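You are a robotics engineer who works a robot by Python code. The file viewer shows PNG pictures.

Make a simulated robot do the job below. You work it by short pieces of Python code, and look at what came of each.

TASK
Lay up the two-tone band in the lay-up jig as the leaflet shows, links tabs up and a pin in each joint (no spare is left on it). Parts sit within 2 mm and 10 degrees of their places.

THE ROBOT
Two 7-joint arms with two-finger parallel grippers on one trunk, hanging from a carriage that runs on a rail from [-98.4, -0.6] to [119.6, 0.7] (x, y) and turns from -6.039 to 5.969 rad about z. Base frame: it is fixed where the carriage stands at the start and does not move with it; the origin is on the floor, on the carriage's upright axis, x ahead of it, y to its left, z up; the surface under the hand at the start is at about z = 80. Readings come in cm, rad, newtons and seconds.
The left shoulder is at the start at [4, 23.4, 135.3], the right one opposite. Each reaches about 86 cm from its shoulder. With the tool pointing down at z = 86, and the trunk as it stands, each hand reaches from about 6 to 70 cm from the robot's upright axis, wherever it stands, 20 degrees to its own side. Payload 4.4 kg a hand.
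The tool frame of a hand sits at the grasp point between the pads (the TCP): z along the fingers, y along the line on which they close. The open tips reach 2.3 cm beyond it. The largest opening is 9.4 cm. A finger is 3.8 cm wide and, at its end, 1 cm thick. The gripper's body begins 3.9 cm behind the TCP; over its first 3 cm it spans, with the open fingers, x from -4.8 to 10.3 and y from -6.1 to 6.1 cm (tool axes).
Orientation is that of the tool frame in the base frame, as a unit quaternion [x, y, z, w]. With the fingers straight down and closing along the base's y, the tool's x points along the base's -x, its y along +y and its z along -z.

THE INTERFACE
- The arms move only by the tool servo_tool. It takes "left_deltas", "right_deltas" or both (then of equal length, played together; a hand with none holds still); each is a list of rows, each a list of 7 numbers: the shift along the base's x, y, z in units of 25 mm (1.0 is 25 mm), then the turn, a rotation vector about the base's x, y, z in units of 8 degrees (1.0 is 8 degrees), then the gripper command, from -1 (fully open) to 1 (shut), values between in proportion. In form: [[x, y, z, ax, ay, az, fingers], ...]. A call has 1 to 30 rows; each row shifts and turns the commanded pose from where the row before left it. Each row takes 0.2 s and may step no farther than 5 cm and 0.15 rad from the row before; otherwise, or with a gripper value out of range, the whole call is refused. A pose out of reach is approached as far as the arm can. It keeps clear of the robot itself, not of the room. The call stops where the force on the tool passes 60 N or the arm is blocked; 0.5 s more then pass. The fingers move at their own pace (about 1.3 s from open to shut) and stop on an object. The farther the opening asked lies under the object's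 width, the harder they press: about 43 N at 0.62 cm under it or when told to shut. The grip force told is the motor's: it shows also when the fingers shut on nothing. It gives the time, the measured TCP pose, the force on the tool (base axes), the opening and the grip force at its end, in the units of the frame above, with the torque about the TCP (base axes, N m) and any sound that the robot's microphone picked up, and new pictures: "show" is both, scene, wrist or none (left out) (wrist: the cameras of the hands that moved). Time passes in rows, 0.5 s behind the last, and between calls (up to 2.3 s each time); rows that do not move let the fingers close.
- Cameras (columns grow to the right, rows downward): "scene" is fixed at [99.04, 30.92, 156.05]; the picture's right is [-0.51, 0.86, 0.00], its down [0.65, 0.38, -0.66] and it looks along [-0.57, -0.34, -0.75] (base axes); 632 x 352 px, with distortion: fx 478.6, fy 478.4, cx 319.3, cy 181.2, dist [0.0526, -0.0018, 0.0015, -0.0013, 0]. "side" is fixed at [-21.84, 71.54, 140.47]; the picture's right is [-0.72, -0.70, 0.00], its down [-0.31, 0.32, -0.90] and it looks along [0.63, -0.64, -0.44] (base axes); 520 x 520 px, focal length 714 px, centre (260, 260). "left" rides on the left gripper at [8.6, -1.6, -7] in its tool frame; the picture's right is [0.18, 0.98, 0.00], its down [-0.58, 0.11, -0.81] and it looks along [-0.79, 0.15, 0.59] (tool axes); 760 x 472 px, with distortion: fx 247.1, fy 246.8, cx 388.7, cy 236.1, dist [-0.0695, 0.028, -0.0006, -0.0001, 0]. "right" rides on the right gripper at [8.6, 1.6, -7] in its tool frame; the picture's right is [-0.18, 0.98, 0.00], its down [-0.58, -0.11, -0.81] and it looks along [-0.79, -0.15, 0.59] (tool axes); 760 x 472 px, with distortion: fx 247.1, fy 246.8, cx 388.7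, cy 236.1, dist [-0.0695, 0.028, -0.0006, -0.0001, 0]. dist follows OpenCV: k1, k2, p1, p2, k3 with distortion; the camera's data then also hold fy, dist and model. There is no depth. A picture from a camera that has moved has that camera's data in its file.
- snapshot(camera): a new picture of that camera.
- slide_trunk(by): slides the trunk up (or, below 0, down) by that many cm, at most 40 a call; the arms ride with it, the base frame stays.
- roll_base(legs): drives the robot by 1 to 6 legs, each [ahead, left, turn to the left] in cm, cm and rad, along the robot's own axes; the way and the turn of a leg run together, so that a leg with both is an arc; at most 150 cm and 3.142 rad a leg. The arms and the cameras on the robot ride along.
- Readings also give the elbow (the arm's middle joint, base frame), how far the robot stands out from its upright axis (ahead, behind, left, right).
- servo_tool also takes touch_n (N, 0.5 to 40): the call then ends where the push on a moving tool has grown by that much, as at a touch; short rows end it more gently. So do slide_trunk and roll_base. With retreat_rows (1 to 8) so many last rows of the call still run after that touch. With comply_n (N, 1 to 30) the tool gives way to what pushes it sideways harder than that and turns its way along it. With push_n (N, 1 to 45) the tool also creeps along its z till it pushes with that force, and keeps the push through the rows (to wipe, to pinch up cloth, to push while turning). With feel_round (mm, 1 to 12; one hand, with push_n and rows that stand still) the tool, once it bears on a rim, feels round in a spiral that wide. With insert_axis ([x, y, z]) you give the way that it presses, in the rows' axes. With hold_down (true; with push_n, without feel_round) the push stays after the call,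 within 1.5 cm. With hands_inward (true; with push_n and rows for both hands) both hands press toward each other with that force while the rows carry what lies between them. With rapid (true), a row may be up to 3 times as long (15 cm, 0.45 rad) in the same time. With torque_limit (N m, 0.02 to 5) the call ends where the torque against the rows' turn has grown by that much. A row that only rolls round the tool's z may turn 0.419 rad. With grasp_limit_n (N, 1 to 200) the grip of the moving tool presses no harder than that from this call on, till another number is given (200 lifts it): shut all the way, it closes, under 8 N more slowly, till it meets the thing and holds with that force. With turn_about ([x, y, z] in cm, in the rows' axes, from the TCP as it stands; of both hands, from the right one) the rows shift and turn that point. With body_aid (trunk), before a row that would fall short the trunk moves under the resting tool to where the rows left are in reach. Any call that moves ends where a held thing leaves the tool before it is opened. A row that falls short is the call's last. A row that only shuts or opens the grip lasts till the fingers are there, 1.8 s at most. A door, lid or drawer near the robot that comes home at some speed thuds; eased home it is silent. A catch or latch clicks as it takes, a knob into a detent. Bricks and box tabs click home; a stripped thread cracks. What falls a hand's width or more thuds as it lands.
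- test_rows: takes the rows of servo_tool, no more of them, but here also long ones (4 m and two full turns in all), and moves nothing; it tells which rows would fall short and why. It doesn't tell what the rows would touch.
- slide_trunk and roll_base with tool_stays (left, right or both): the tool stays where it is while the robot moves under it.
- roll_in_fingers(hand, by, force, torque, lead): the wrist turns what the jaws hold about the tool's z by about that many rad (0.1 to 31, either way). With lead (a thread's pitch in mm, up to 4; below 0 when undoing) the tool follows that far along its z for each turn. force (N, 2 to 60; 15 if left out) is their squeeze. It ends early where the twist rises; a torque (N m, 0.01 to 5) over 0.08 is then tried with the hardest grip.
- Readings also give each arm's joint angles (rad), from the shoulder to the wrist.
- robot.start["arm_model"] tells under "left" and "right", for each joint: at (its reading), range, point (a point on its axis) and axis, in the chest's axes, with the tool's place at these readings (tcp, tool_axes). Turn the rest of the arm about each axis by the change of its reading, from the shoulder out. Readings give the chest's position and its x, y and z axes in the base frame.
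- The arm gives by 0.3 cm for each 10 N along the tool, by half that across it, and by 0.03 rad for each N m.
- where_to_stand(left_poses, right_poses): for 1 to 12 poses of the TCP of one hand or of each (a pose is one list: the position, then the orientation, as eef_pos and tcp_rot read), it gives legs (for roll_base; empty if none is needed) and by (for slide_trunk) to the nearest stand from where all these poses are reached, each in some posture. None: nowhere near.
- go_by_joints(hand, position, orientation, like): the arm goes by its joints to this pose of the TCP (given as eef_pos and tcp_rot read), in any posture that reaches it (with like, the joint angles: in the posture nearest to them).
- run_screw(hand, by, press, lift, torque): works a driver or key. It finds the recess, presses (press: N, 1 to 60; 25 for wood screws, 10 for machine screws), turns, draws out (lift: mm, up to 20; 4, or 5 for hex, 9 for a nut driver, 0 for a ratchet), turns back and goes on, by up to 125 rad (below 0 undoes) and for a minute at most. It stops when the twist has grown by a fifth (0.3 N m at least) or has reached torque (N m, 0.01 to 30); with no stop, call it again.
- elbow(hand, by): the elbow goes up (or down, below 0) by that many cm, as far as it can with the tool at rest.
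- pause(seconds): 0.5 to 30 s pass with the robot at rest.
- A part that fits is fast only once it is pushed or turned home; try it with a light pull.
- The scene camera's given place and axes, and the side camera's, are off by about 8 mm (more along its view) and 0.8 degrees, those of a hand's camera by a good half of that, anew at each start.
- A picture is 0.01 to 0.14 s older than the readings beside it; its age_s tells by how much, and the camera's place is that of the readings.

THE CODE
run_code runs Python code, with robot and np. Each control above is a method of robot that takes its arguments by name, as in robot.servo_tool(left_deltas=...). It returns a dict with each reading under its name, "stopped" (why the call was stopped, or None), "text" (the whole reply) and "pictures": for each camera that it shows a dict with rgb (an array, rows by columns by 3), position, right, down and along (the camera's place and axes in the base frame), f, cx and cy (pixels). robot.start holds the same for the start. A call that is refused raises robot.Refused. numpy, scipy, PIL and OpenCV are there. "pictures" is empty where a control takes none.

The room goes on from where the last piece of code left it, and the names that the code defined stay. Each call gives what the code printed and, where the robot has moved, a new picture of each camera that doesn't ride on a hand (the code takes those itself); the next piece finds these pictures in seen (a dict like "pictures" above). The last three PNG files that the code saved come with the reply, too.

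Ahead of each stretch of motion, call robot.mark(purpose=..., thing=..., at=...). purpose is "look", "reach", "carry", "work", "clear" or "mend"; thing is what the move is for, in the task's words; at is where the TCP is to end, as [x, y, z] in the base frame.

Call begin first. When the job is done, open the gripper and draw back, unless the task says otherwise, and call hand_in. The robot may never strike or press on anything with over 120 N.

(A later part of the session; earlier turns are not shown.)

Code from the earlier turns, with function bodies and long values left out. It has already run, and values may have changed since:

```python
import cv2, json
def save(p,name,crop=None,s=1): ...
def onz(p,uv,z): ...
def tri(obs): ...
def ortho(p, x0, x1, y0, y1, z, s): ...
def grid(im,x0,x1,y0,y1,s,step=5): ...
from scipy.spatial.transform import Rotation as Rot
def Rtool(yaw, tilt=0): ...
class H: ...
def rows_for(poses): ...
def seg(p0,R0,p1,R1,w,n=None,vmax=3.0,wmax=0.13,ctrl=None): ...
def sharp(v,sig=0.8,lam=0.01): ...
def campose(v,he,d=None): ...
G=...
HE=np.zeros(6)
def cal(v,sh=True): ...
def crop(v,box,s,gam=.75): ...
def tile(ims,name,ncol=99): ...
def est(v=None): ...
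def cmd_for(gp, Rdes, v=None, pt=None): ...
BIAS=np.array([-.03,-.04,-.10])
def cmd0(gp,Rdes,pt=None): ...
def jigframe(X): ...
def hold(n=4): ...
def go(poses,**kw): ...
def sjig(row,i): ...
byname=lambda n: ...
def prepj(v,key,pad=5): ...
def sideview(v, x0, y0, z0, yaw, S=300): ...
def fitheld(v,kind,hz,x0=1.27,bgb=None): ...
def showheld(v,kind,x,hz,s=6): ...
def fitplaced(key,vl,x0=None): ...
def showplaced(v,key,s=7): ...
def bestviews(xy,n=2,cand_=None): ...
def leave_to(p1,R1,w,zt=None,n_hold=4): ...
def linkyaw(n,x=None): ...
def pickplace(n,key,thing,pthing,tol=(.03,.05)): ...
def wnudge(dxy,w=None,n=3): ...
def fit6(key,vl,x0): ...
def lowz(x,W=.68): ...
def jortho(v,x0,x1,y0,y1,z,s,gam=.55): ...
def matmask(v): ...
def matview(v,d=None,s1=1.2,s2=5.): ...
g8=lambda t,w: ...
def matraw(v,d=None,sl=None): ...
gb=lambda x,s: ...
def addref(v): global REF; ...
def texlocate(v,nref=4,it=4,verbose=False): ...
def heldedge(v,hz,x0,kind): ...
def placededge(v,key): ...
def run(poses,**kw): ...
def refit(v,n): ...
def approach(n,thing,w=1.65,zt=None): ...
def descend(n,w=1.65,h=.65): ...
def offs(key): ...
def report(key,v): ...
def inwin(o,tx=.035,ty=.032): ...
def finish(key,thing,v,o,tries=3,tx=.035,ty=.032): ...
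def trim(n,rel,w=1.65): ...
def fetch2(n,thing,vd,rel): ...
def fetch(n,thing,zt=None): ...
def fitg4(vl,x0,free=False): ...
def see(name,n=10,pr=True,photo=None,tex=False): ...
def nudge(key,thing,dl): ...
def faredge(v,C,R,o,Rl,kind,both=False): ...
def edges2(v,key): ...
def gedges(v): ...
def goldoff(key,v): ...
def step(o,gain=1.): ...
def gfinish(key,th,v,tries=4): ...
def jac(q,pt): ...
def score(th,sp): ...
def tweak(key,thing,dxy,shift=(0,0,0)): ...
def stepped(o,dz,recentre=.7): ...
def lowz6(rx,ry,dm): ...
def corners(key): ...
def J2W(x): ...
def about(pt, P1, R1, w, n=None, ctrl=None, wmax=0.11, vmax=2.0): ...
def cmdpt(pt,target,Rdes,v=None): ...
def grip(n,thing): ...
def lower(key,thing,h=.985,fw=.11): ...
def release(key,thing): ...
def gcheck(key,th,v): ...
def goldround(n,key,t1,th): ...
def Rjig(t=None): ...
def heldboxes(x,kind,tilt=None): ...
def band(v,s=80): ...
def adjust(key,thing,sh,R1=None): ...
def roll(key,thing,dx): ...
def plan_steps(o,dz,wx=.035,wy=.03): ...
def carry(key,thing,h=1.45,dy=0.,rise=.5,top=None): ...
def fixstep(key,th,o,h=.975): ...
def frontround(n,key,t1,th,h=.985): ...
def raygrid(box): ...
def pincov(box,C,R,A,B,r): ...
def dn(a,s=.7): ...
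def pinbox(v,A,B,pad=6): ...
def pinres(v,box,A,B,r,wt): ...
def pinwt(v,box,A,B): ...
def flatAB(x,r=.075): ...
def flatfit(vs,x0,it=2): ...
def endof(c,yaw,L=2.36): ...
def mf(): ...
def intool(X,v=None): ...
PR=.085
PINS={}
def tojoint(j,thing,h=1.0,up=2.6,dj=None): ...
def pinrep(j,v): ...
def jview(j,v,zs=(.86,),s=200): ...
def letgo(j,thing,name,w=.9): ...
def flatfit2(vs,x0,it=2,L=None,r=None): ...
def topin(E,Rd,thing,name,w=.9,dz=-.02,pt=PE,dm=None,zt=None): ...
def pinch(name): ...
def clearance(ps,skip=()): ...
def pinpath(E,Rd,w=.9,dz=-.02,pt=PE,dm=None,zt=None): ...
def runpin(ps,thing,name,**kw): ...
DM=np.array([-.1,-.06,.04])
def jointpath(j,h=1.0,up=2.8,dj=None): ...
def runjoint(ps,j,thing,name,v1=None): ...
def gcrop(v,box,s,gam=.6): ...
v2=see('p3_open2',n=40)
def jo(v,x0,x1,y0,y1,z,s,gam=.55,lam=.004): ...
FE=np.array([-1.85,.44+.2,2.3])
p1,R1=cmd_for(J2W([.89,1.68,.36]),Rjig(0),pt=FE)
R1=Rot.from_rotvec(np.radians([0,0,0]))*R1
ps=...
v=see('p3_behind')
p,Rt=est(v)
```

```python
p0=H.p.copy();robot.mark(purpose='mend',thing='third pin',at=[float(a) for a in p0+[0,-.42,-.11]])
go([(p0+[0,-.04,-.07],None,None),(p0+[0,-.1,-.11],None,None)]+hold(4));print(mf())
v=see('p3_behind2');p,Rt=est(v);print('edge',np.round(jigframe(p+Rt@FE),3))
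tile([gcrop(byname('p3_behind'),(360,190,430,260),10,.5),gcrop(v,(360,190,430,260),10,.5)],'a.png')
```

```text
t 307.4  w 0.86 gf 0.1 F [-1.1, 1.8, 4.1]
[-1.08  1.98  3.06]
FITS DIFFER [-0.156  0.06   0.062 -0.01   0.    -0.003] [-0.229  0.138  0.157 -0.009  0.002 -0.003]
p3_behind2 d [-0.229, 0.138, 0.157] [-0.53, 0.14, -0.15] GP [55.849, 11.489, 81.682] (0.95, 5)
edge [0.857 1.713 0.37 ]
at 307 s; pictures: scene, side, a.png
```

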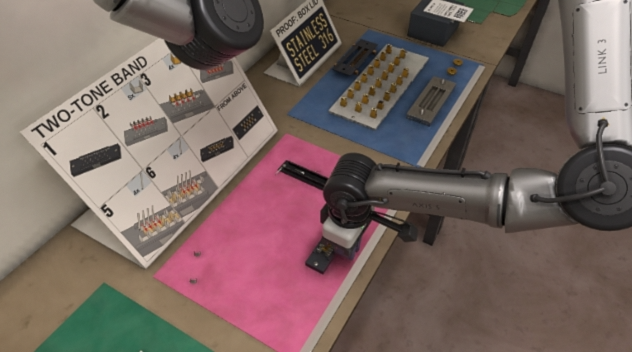

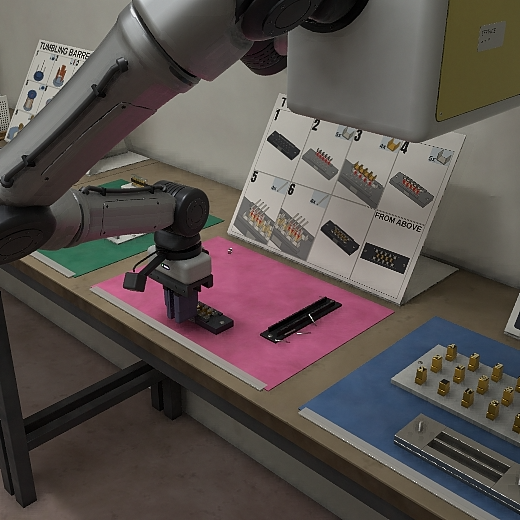

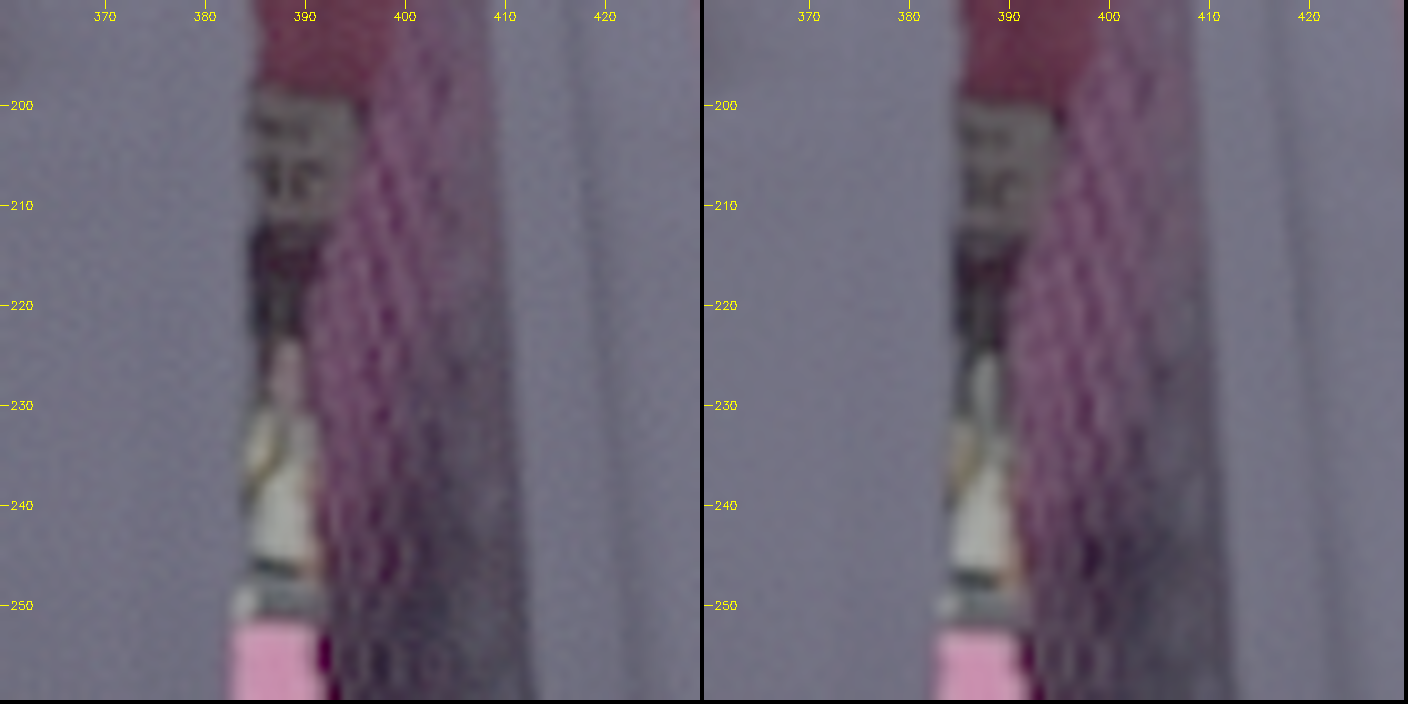

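```python
p0=H.p.copy()
go([(p0+[0,-.03,.05],None,None),(p0+[0,-.12,.06],None,None),(p0+[0,-.2,.06],None,None)]+hold(4));print(mf())
v=see('p3_push1');p,Rt=est(v);print('edge',np.round(jigframe(p+Rt@FE),3))
tile([gcrop(byname('p3_behind'),(360,190,430,260),10,.5),gcrop(v,(360,190,430,260),10,.5)],'a.png')
tile([gcrop(byname('p3_behind'),(260,170,490,270),6,.6),gcrop(v,(260,170,490,270),6,.6)],'b.png',1)
```

```text
t 308.9  w 0.87 gf 0.1 F [-0.1, -1.0, 0.2]
[0.06 0.08 0.29]
p3_push1 d [-0.282, 0.004, 0.095] [-0.54, 0.11, -0.17] GP [55.797, 11.155, 81.679] (1.06, 3)
edge [0.802 1.379 0.369]
at 309 s; pictures: scene, side, a.png, b.png
```

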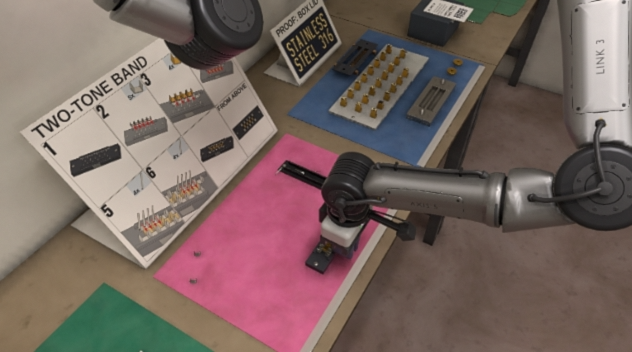

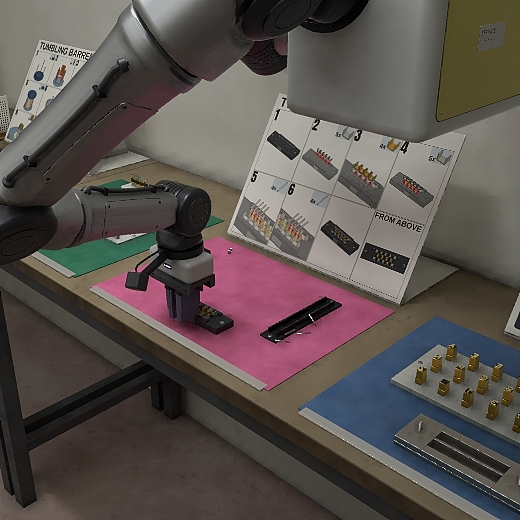

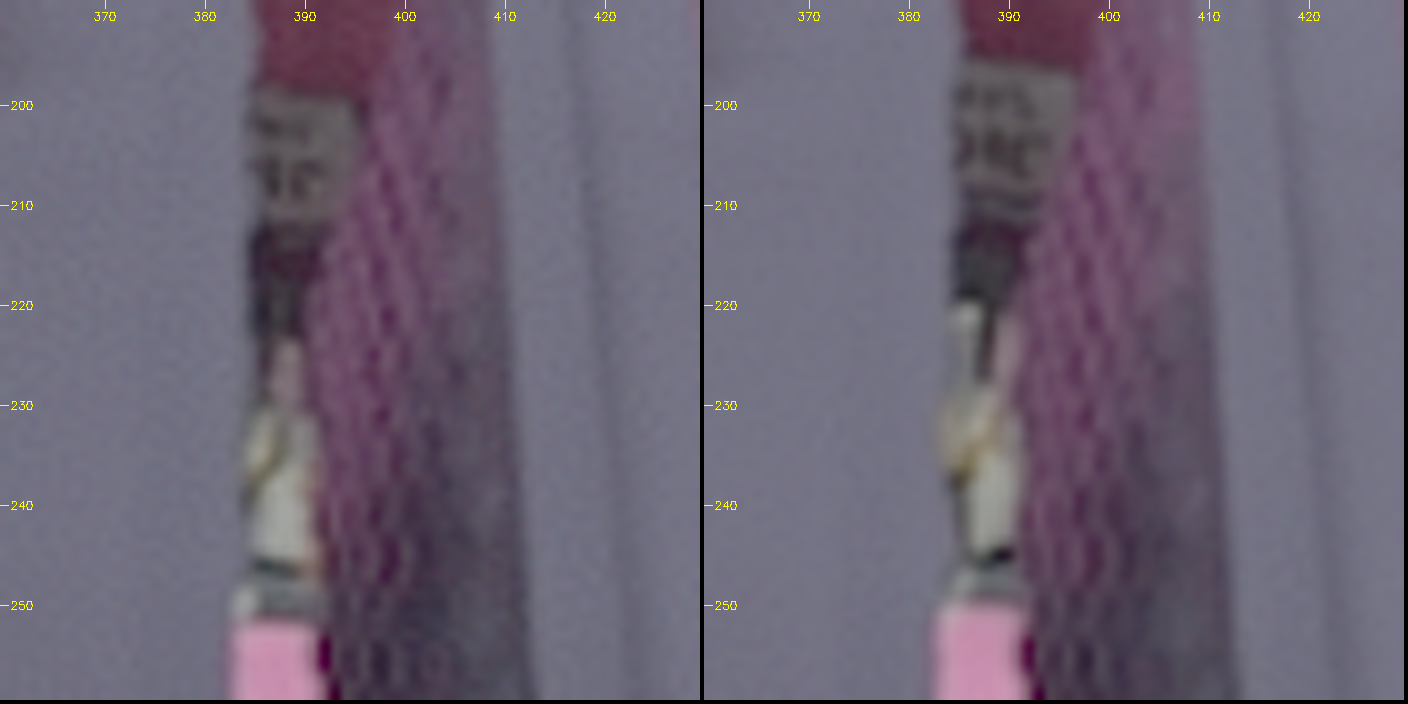

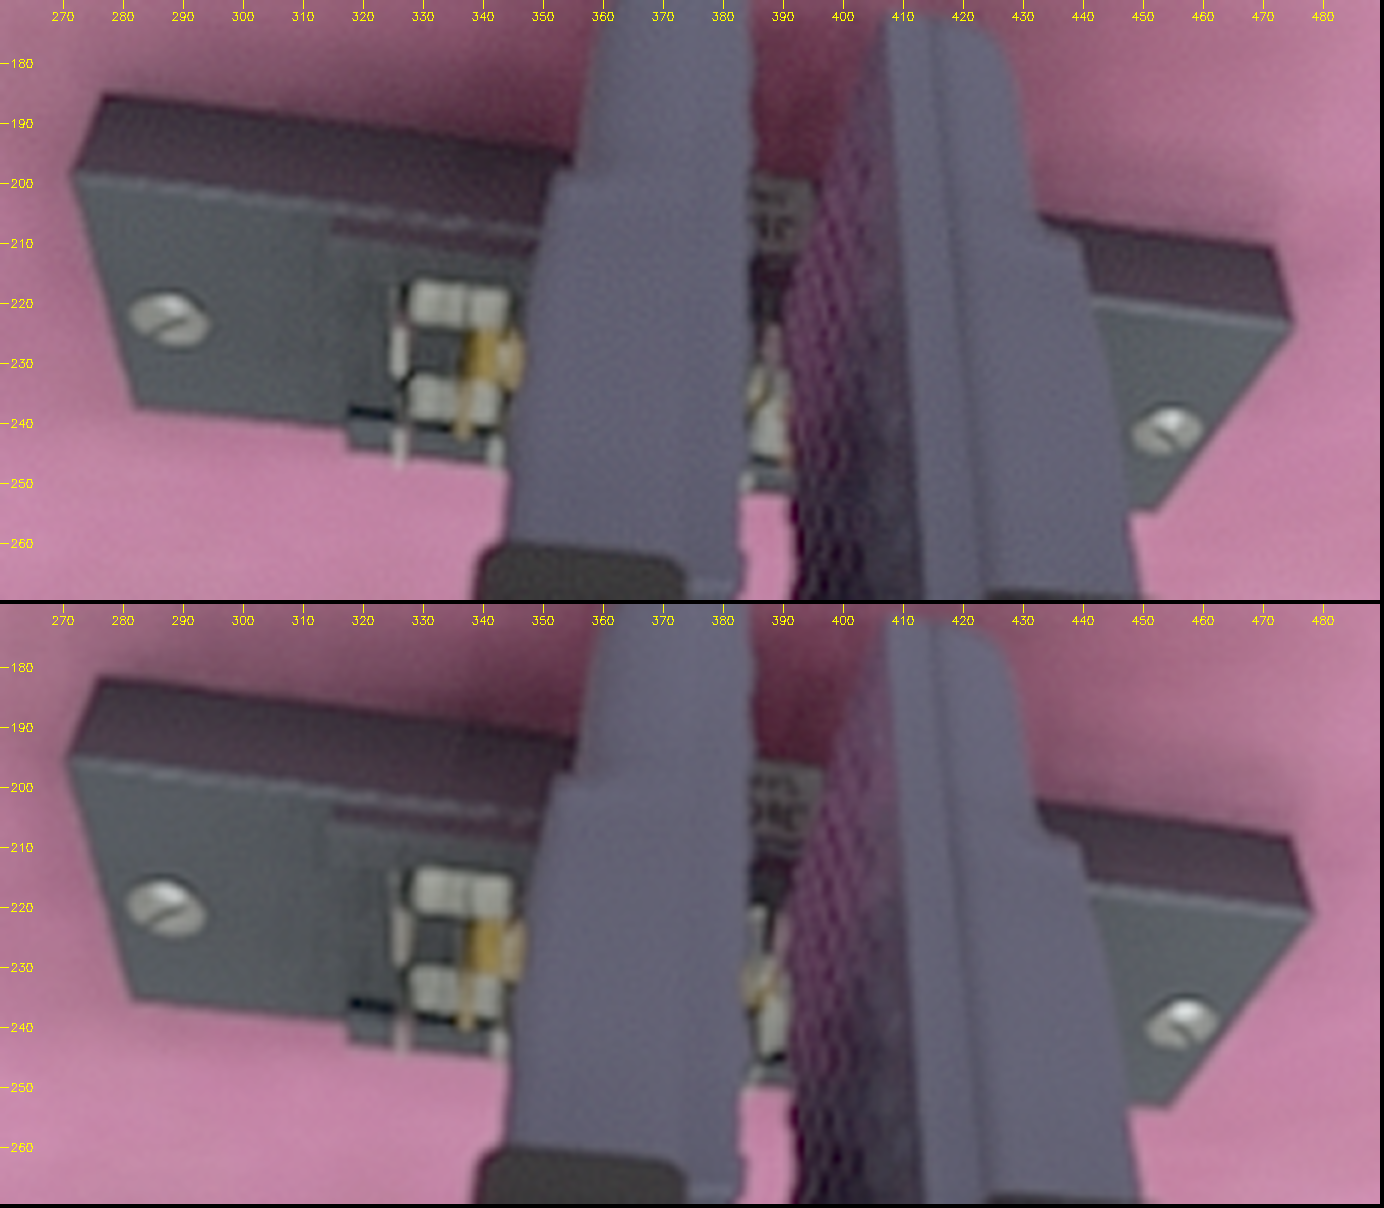

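```python
p0=H.p.copy()
go([(p0+[0.02,-.08,0],None,None),(p0+[0.03,-.15,0],None,None)]+hold(4));print(mf())
v=see('p3_push2');p,Rt=est(v);print('edge',np.round(jigframe(p+Rt@FE),3))
tile([gcrop(byname('p3_push1'),(370,205,410,255),14,.5),gcrop(v,(370,205,410,255),14,.5),jo(v,.1,1.6,-1.6,1.6,.24,220)],'a.png')
```

```text
t 310.2  w 0.86 gf 0.0 F [-0.9, 1.7, 2.7]
[-1.47  1.78  3.35]
p3_push2 d [-0.24, 0.062, 0.101] [-0.45, 0.14, -0.2] GP [55.869, 11.067, 81.688] (1.1, 4)
edge [0.872 1.29  0.372]
at 310 s; pictures: scene, side, a.png
```

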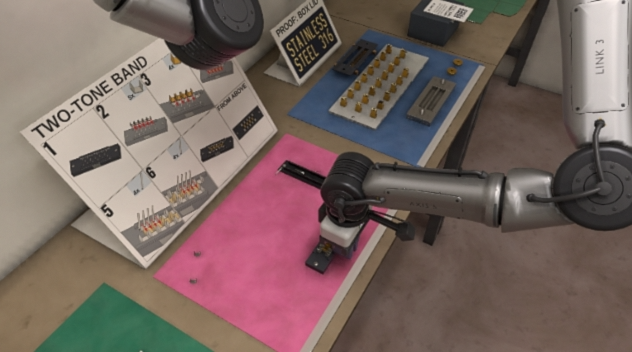

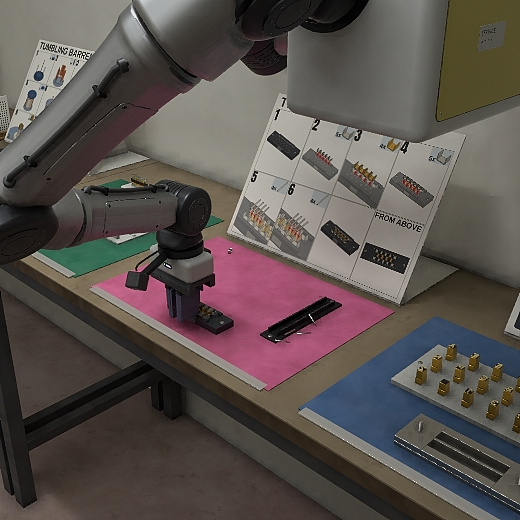

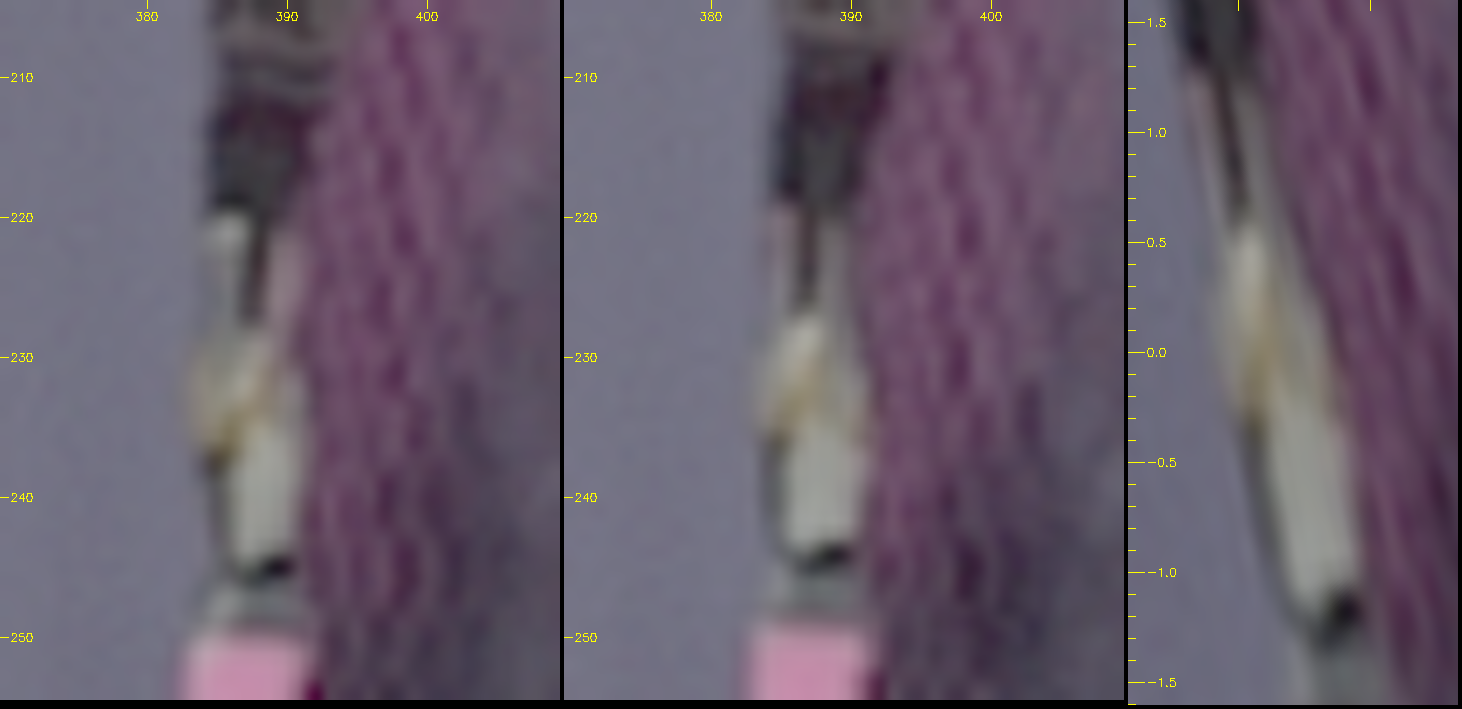

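```python
PINS[2]='P3'
a=cal(byname('p1_down'),False);b=cal(byname('p3_down'),False)
zm=np.array([0,0,G['zm']])
for n,ua,ub in [('P5 L',(127,107.5),(529.7,88.5)),('P5 R',(177.5,87.3),(608.8,67.3)),('P9 far',(190,110.5),(610.5,92)),('P9 near',(189,38.5),(739,0)),('P6 foot',(162.5,159),(492,144)),('P6 top',(197.5,200.5),(526.5,189))]:
    X,e=tri([(a,ua),(b,ub)]);print(n,np.round(X-zm,3),e)
tile([gcrop(byname('p2_down'),(60,60,230,220),7)],'a.png')
tile([gcrop(byname('band1'),(15,20,200,170),6),gcrop(byname('band1'),(170,210,260,275),8)],'b.png')
tile([gcrop(byname('p1_low'),(70,145,170,230),8),gcrop(byname('p3_behind'),(145,210,235,275),8)],'c.png')
```

```text
P5 L [39.718 -2.394  0.024] [array([0.48, 0.84]), array([ 0.2 , -0.88])]
P5 R [41.3   -0.591  0.008] [array([-0.01, -0.02]), array([-0.01,  0.02])]
P9 far [41.823 -0.931  0.446] [array([-0.14, -0.35]), array([-0.15,  0.39])]
P9 near [41.903  1.447  0.46 ] [array([0.32, 0.66]), array([ 0.84, -0.99])]
P6 foot [40.485 -4.575 -0.051] [array([0.25, 0.73]), array([ 0.08, -0.78])]
P6 top [42.393 -4.73   1.394] [array([0.07, 0.39]), array([ 0.03, -0.41])]
at 310 s; pictures: a.png, b.png, c.png
```

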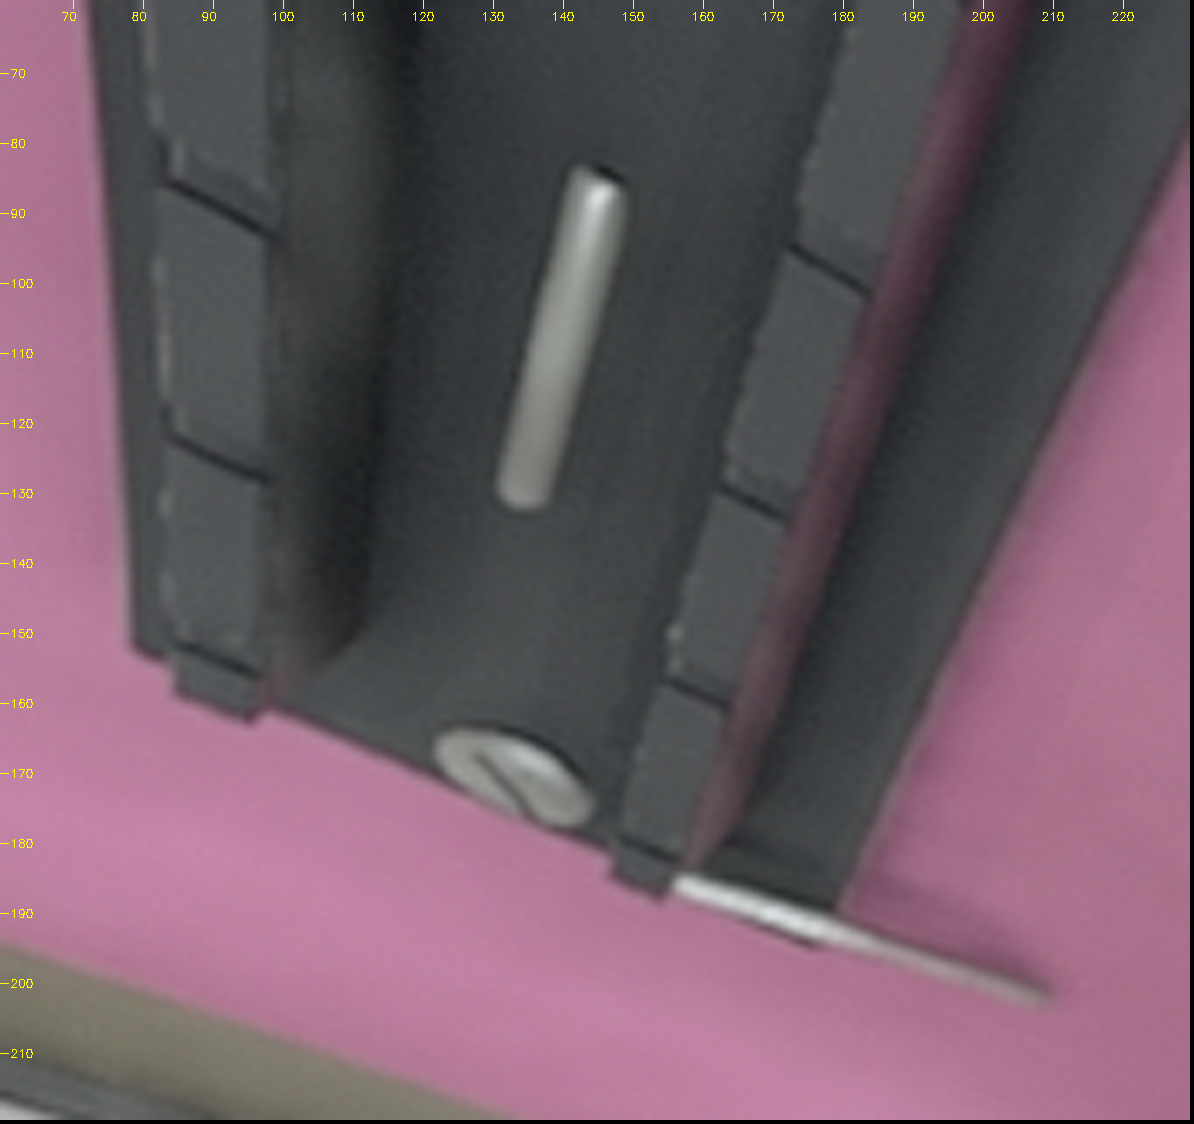

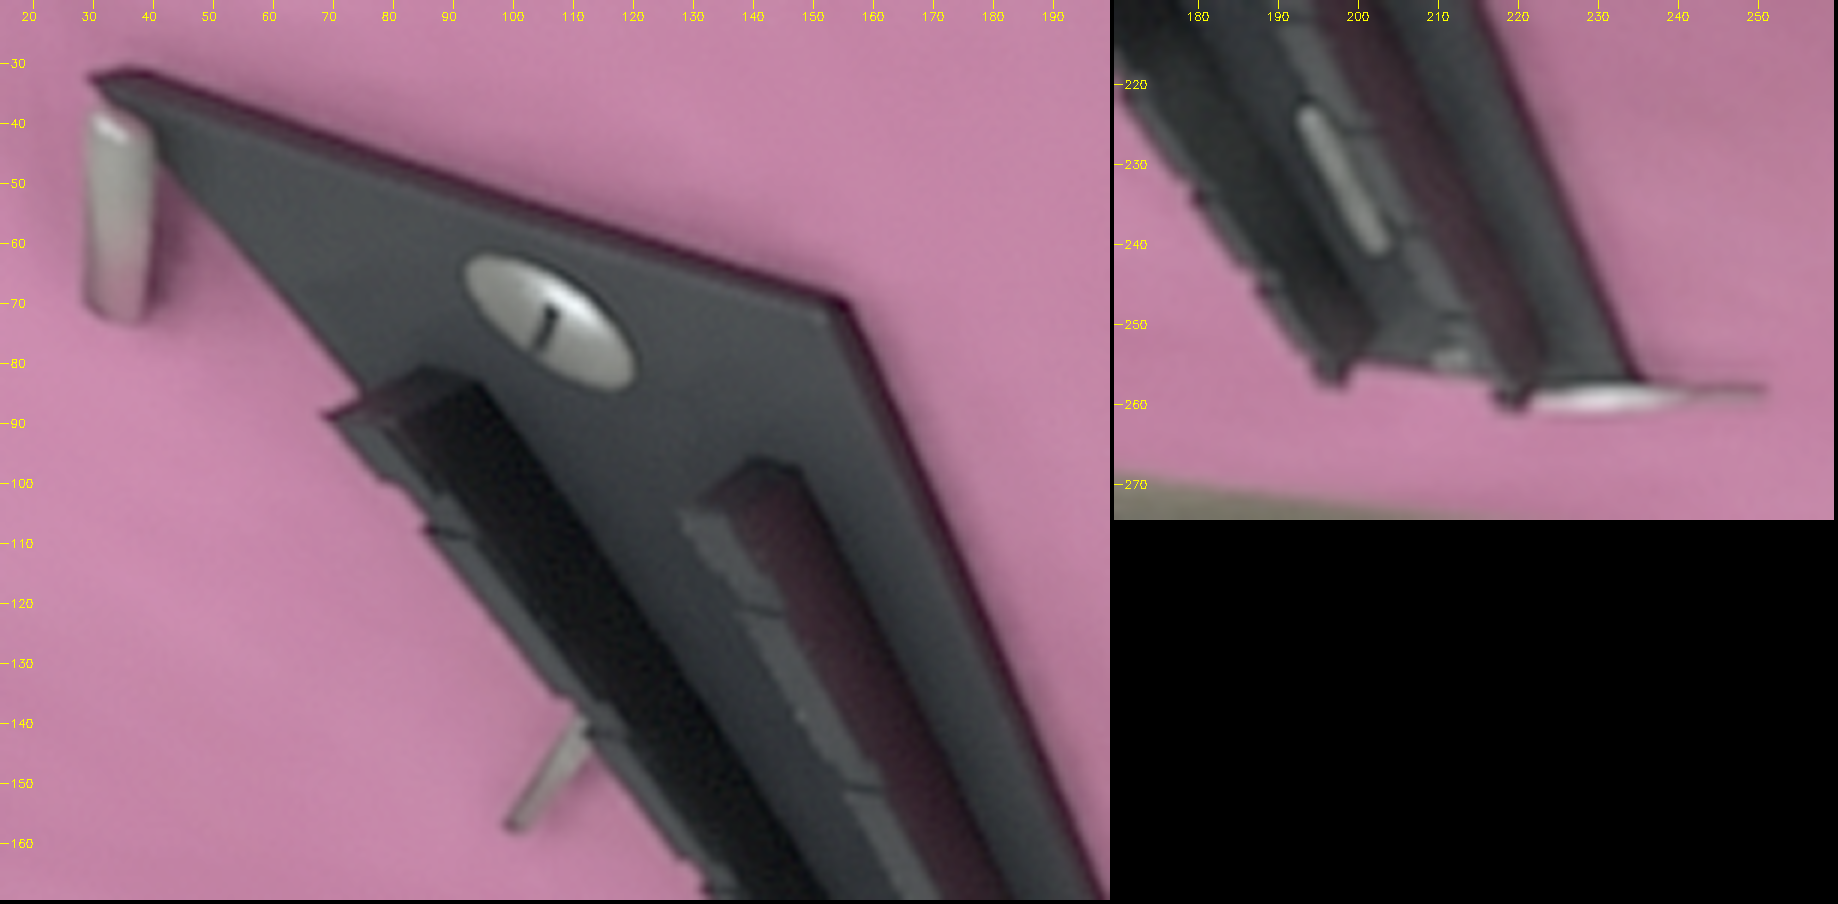

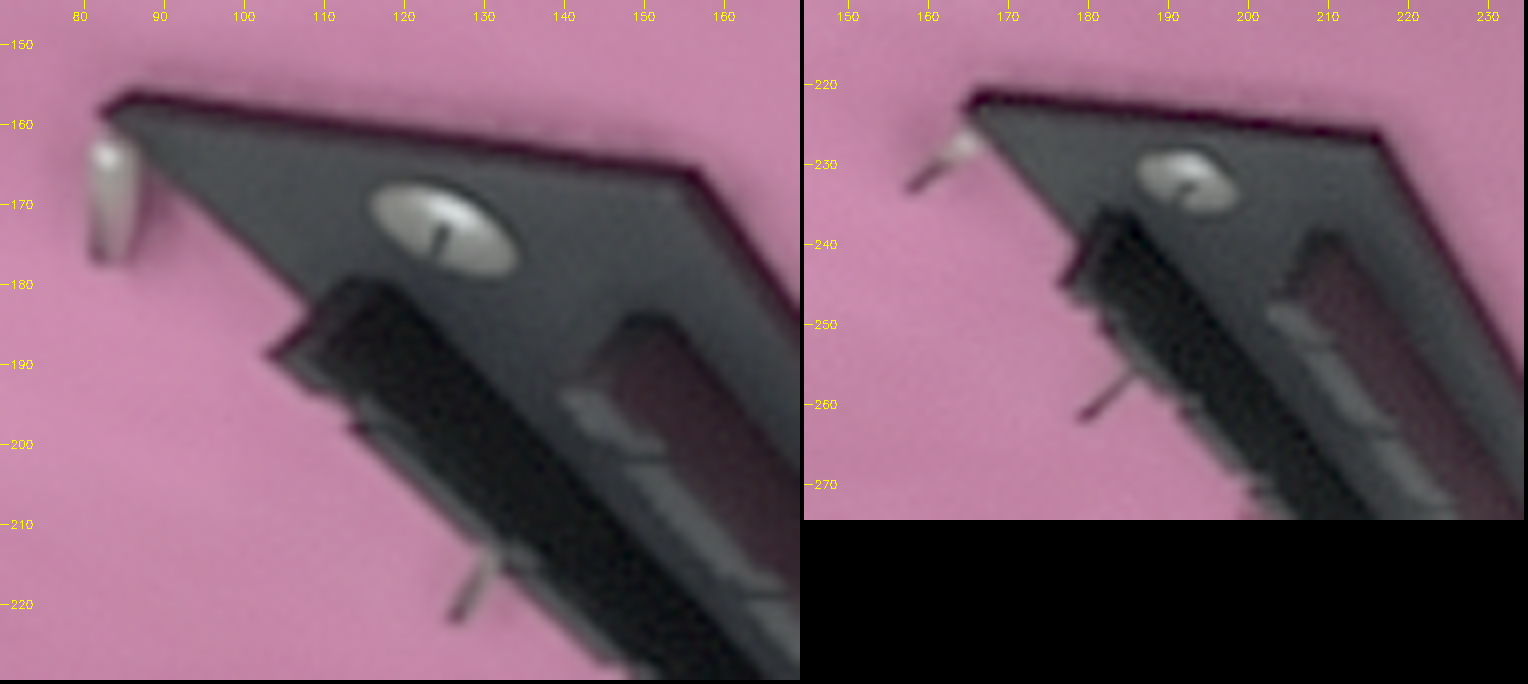

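```python
V={n:cal(byname(n),False) for n in ['band1','p1_low','p3_behind','p1_down','p2_down','p3_down','h1']}
def T(n,**kw):
    X,e=tri([(V[k],u) for k,u in kw.items()]);print(n,np.round(X-zm,3),np.round(np.abs(e).max(),1));return X
P4=(T('P4 top',band1=(35,40),p1_low=(83.7,163.5),p3_behind=(165,227)),T('P4 foot',band1=(34,72),p1_low=(83.3,177),p3_behind=(157.3,233.3)))
P8=(T('P8 top',p2_down=(156.5,186),p1_down=(236.5,265),band1=(222,259.5)),T('P8 foot',p2_down=(209.5,202),p1_down=(268.5,266.5),band1=(251,258)))
P7=(T('P7 near',p2_down=(145.3,85.3),p1_down=(223.3,219),band1=(194,223.5)),T('P7 far',p2_down=(134.2,130.5),p1_down=(220.3,240),band1=(202.3,240.5)))
print([round(np.linalg.norm(a-b),2) for a,b in(P4,P8,P7)])
T('r1 tl',band1=(68,88.7),p1_down=(189,7));T('r1 tr',band1=(79,91),p1_down=(203.5,14.5));T('r1 br',band1=(95,83),p1_down=(218,7))
T('r2 tl',band1=(128,104.5),p1_down=(269.5,54));T('r2 tr',band1=(136,106.5),p1_down=(280,58.5));T('r2 bl',band1=(141,95.7),p1_down=(278,44));T('r2 br',band1=(148,97.5),p1_down=(287.5,50.5))
T('base nr top',band1=(153,72.5),p1_down=(321.5,19.5));T('base nr bot',band1=(155.7,69.5),p1_down=(324,16));T('base nl top',band1=(29,32.7),p1_low=(81.7,158.5),p3_behind=(164,222.7))
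T('r1 far l',p1_down=(200,260.3),p2_down=(84.5,158.3));T('r1 far r',p1_down=(204.7,260.7),p2_down=(95.3,162.7));T('r2 far l',p1_down=(231,267.3),p2_down=(146.5,184.7));T('r2 far r',p1_down=(235,267.7),p2_down=(154,188));T('base far l',p1_down=(195.7,253.7),p2_down=(78.5,152.3))
T('far screw',p1_down=(222,258),p2_down=(133,170.5))
print(np.round(onz(V['p2_down'],[(177,195),(78.5,152.3)],G['zm']+.35)-zm,2))
```

```text
P4 top [41.675  3.681  0.554] 2.0
P4 foot [40.092  1.975  0.036] 2.1
P8 top [ 44.367 -11.296   1.016] 2.4
P8 foot [ 46.371 -12.045   0.119] 1.5
P7 near [43.191 -7.057  0.483] 1.6
P7 far [43.177 -9.236  0.584] 1.5
[np.float64(2.38), np.float64(2.32), np.float64(2.18)]
r1 tl [42.356  2.708  1.449] 0.8
r1 tr [42.606  2.703  1.388] 0.3
r1 br [42.615  2.702  0.595] 0.4
r2 tl [44.082  2.694  1.396] 0.1
r2 tr [44.348  2.712  1.393] 0.6
r2 bl [44.082  2.677  0.549] 0.0
r2 br [44.351  2.677  0.567] 0.5
base nr top [44.943  3.808  0.424] 0.3
base nr bot [44.964  3.86   0.234] 0.2
base nl top [41.423  3.702  0.243] 0.6
r1 far l [ 42.224 -11.746   0.986] 1.4
r1 far r [ 42.438 -11.964   0.842] 1.4
r2 far l [ 44.057 -11.861   0.909] 1.1
r2 far r [ 44.285 -12.117   0.752] 0.8
base far l [ 41.565 -13.064  -0.007] 1.3
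far screw [ 43.25  -12.541   0.073] 0.8
[[ 45.07 -12.51   0.35]
 [ 41.71 -12.54   0.35]]
at 310 s; pictures: none, as the robot has not moved
```

```python
PL=2.4
OBS=[('rail',42.28,44.38,-11.4,2.7,81.5),('base',41.58,45.02,-12.55,3.85,80.52),('jig',49.6,61.8,4.7,8.7,81.6),('tabs',52.7,58.7,5.4,7.95,82.18)]
A5=np.array([41.30,-.58,G['zm']]);y5=48.8
PE5=np.array([1.79+1.35,.05,2.3])
p1,R1=cmd0(A5+[0,0,.7],Rtool(y5),PE5);p1=p1-DM;R1=Rot.from_rotvec(np.radians([.5,0,.15]))*R1
p0=H.p+[0,.35,.3];zt=p0[2]+2.6
ps=[(H.p+[0,.12,.1],H.R,H.w),(p0,H.R,H.w)]+seg(p0,H.R,p1,R1,.7,vmax=3,ctrl=[p0+[0,.8,2],np.r_[p0[:2],zt+.5],np.r_[p1[:2],zt],p1+[0,0,1.]])
print(len(ps),clearance(ps[:]),robot.test_rows(left_deltas=rows_for(ps))['text'][:200])
v=runpin(ps,'fourth pin','p5_hover')
tile([gcrop(v,(300,60,500,260),5)],'a.png');save(cal(v),'b.png',s=2)
```

```text
22 {'rail': np.float64(0.55), 'base': np.float64(0.34), 'jig': np.float64(0.04), 'tabs': np.float64(0.0)} every row is in reach
 t 315.7  w 0.79 gf 0.1 F [0.6, 0.5, -0.3]
p5_hover d [-0.178, -0.002, 0.035] [-0.41, 0.31, -0.06] GP [39.926, -1.906, 80.833] None
F [0.23 0.1  0.11] tips [np.float64(0.691), np.float64(0.695), np.float64(0.699)]
at 316 s; pictures: scene, side, a.png, b.png
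```

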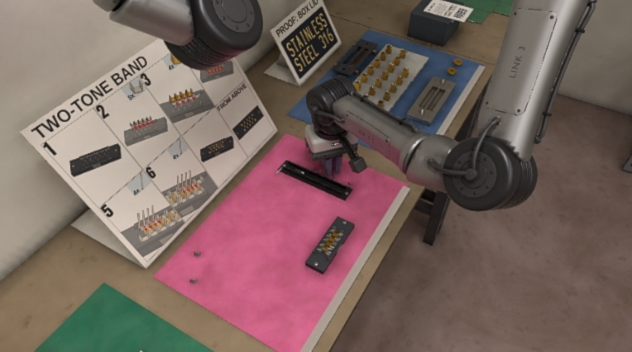

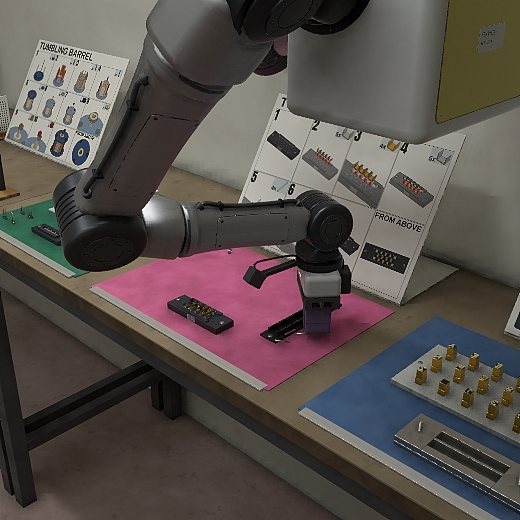

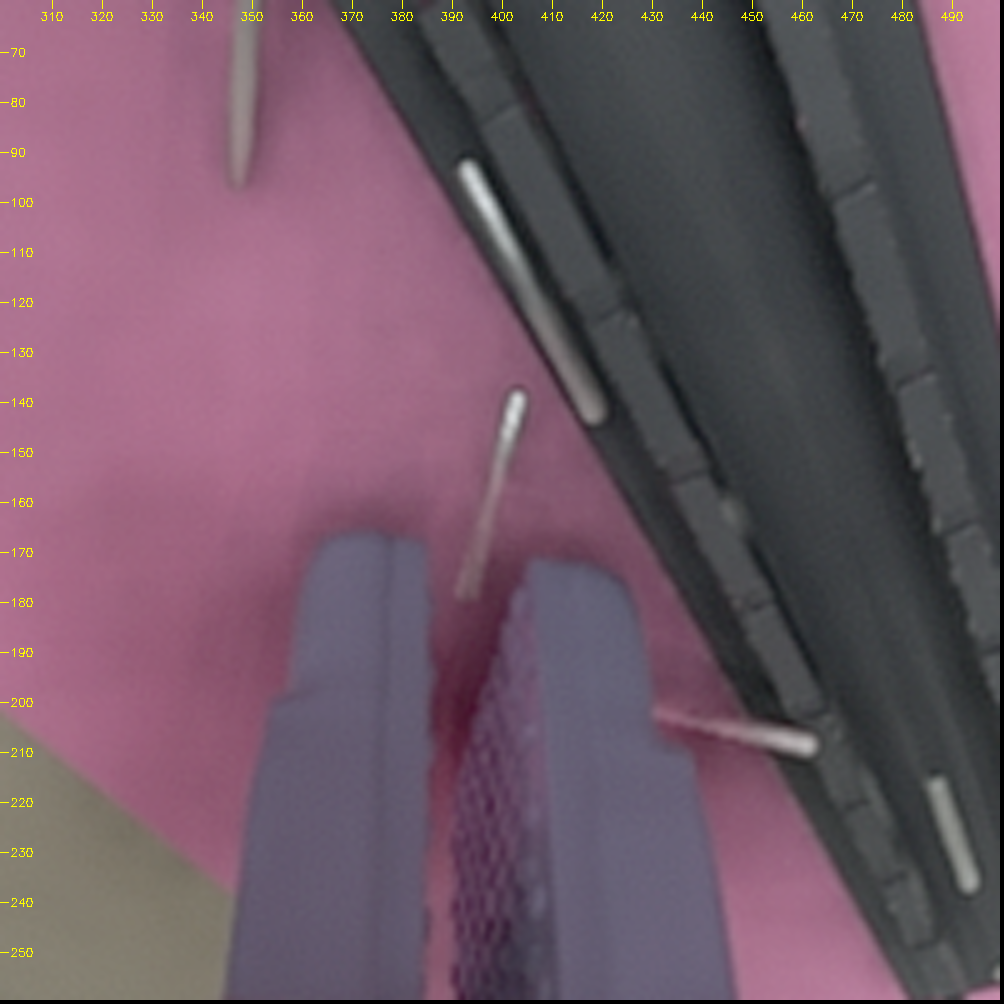

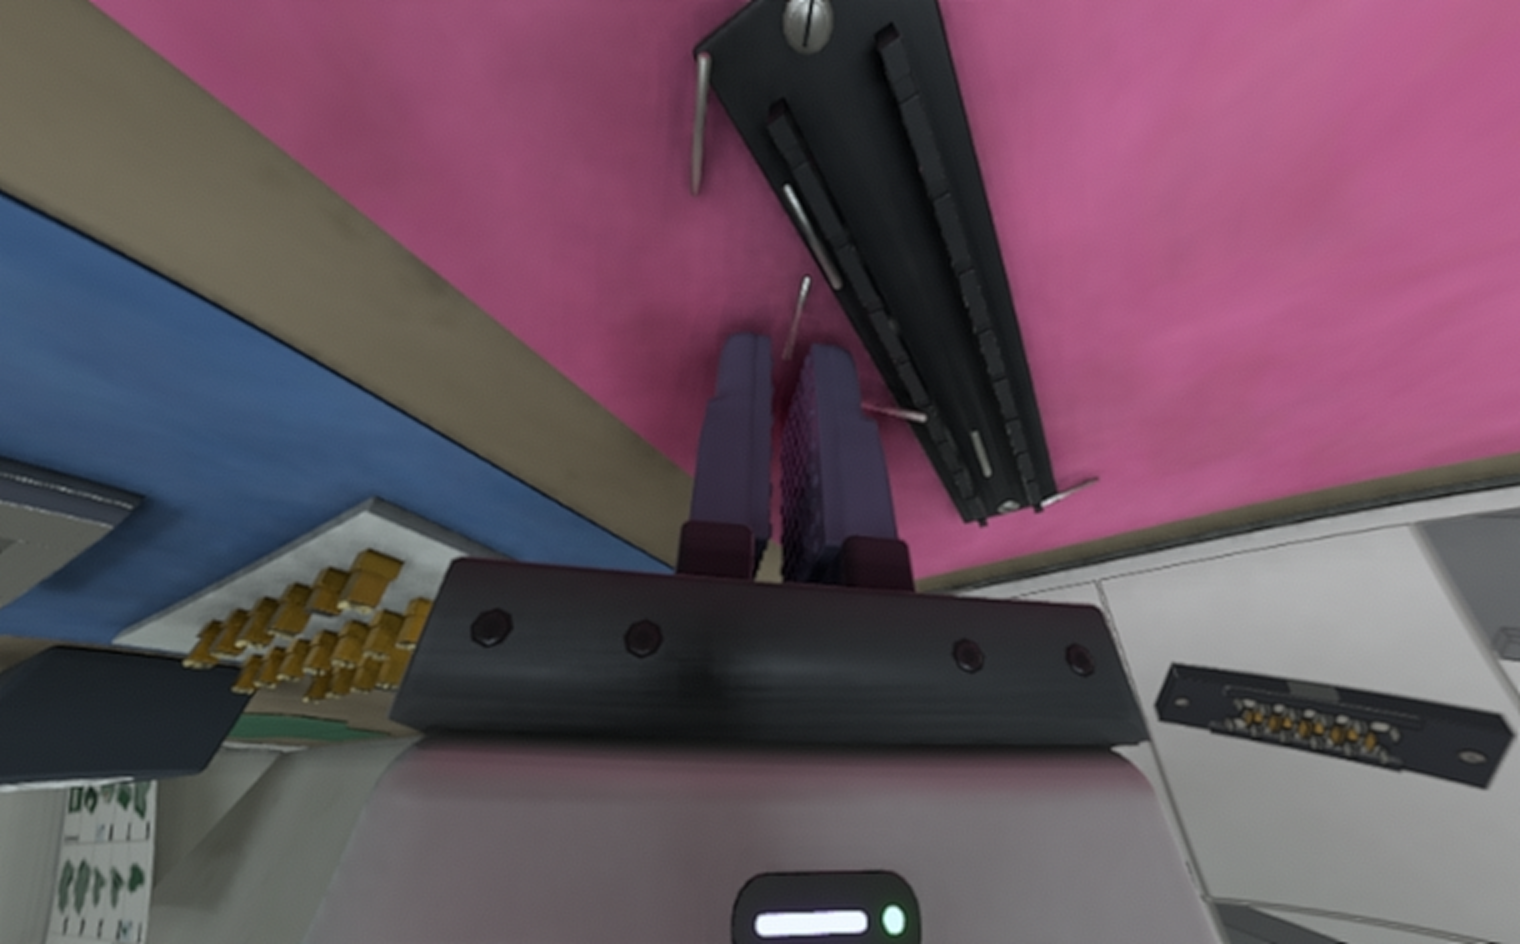

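```python
v=H.v;q=cal(v,False)
x,rm=flatfit2([v],[40.5,-1.48,48.8]);print(x,rm,[np.round(intool(a),3) for a in flatAB(np.r_[x,PL],PR)])
print(np.round(onz(q,[(403.3,138.3),(393,178.5)],G['zm']+PR),3))
im=ortho(cal(v),38,46,-6,5,G['zm']+.38,90);im=grid((255*(im/255.)**.6).astype(np.uint8),38,46,-6,5,90,1)
p,Rt=est(v)
for s in(-1,1):
    X=p+np.array([[a,s*b,2.3] for a,b in((1.9,.39),(1.9,1.39),(-1.9,1.39),(-1.9,.39))])@Rt.T
    cv2.polylines(im,[np.c_[(X[:,0]-38)*90,(5-X[:,1])*90].astype(np.int32)],True,(0,255,0),1);print(np.round(X[:2],2))
save(im,'a.png')
tile([gcrop(v,(330,0,480,110),7),gcrop(v,(470,205,560,270),8)],'b.png')
```

```text
[40.34818417 -1.53634952 48.45758688] 2.037096950829735 [array([3.007, 0.087, 2.903]), array([0.607, 0.069, 2.909])]
[[41.171 -0.609 80.226]
 [39.678 -2.337 80.226]]
[[40.06 -1.16 80.83]
 [39.31 -0.5  80.84]]
[[40.65 -1.67 80.83]
 [41.4  -2.33 80.82]]
at 316 s; pictures: a.png, b.png
```

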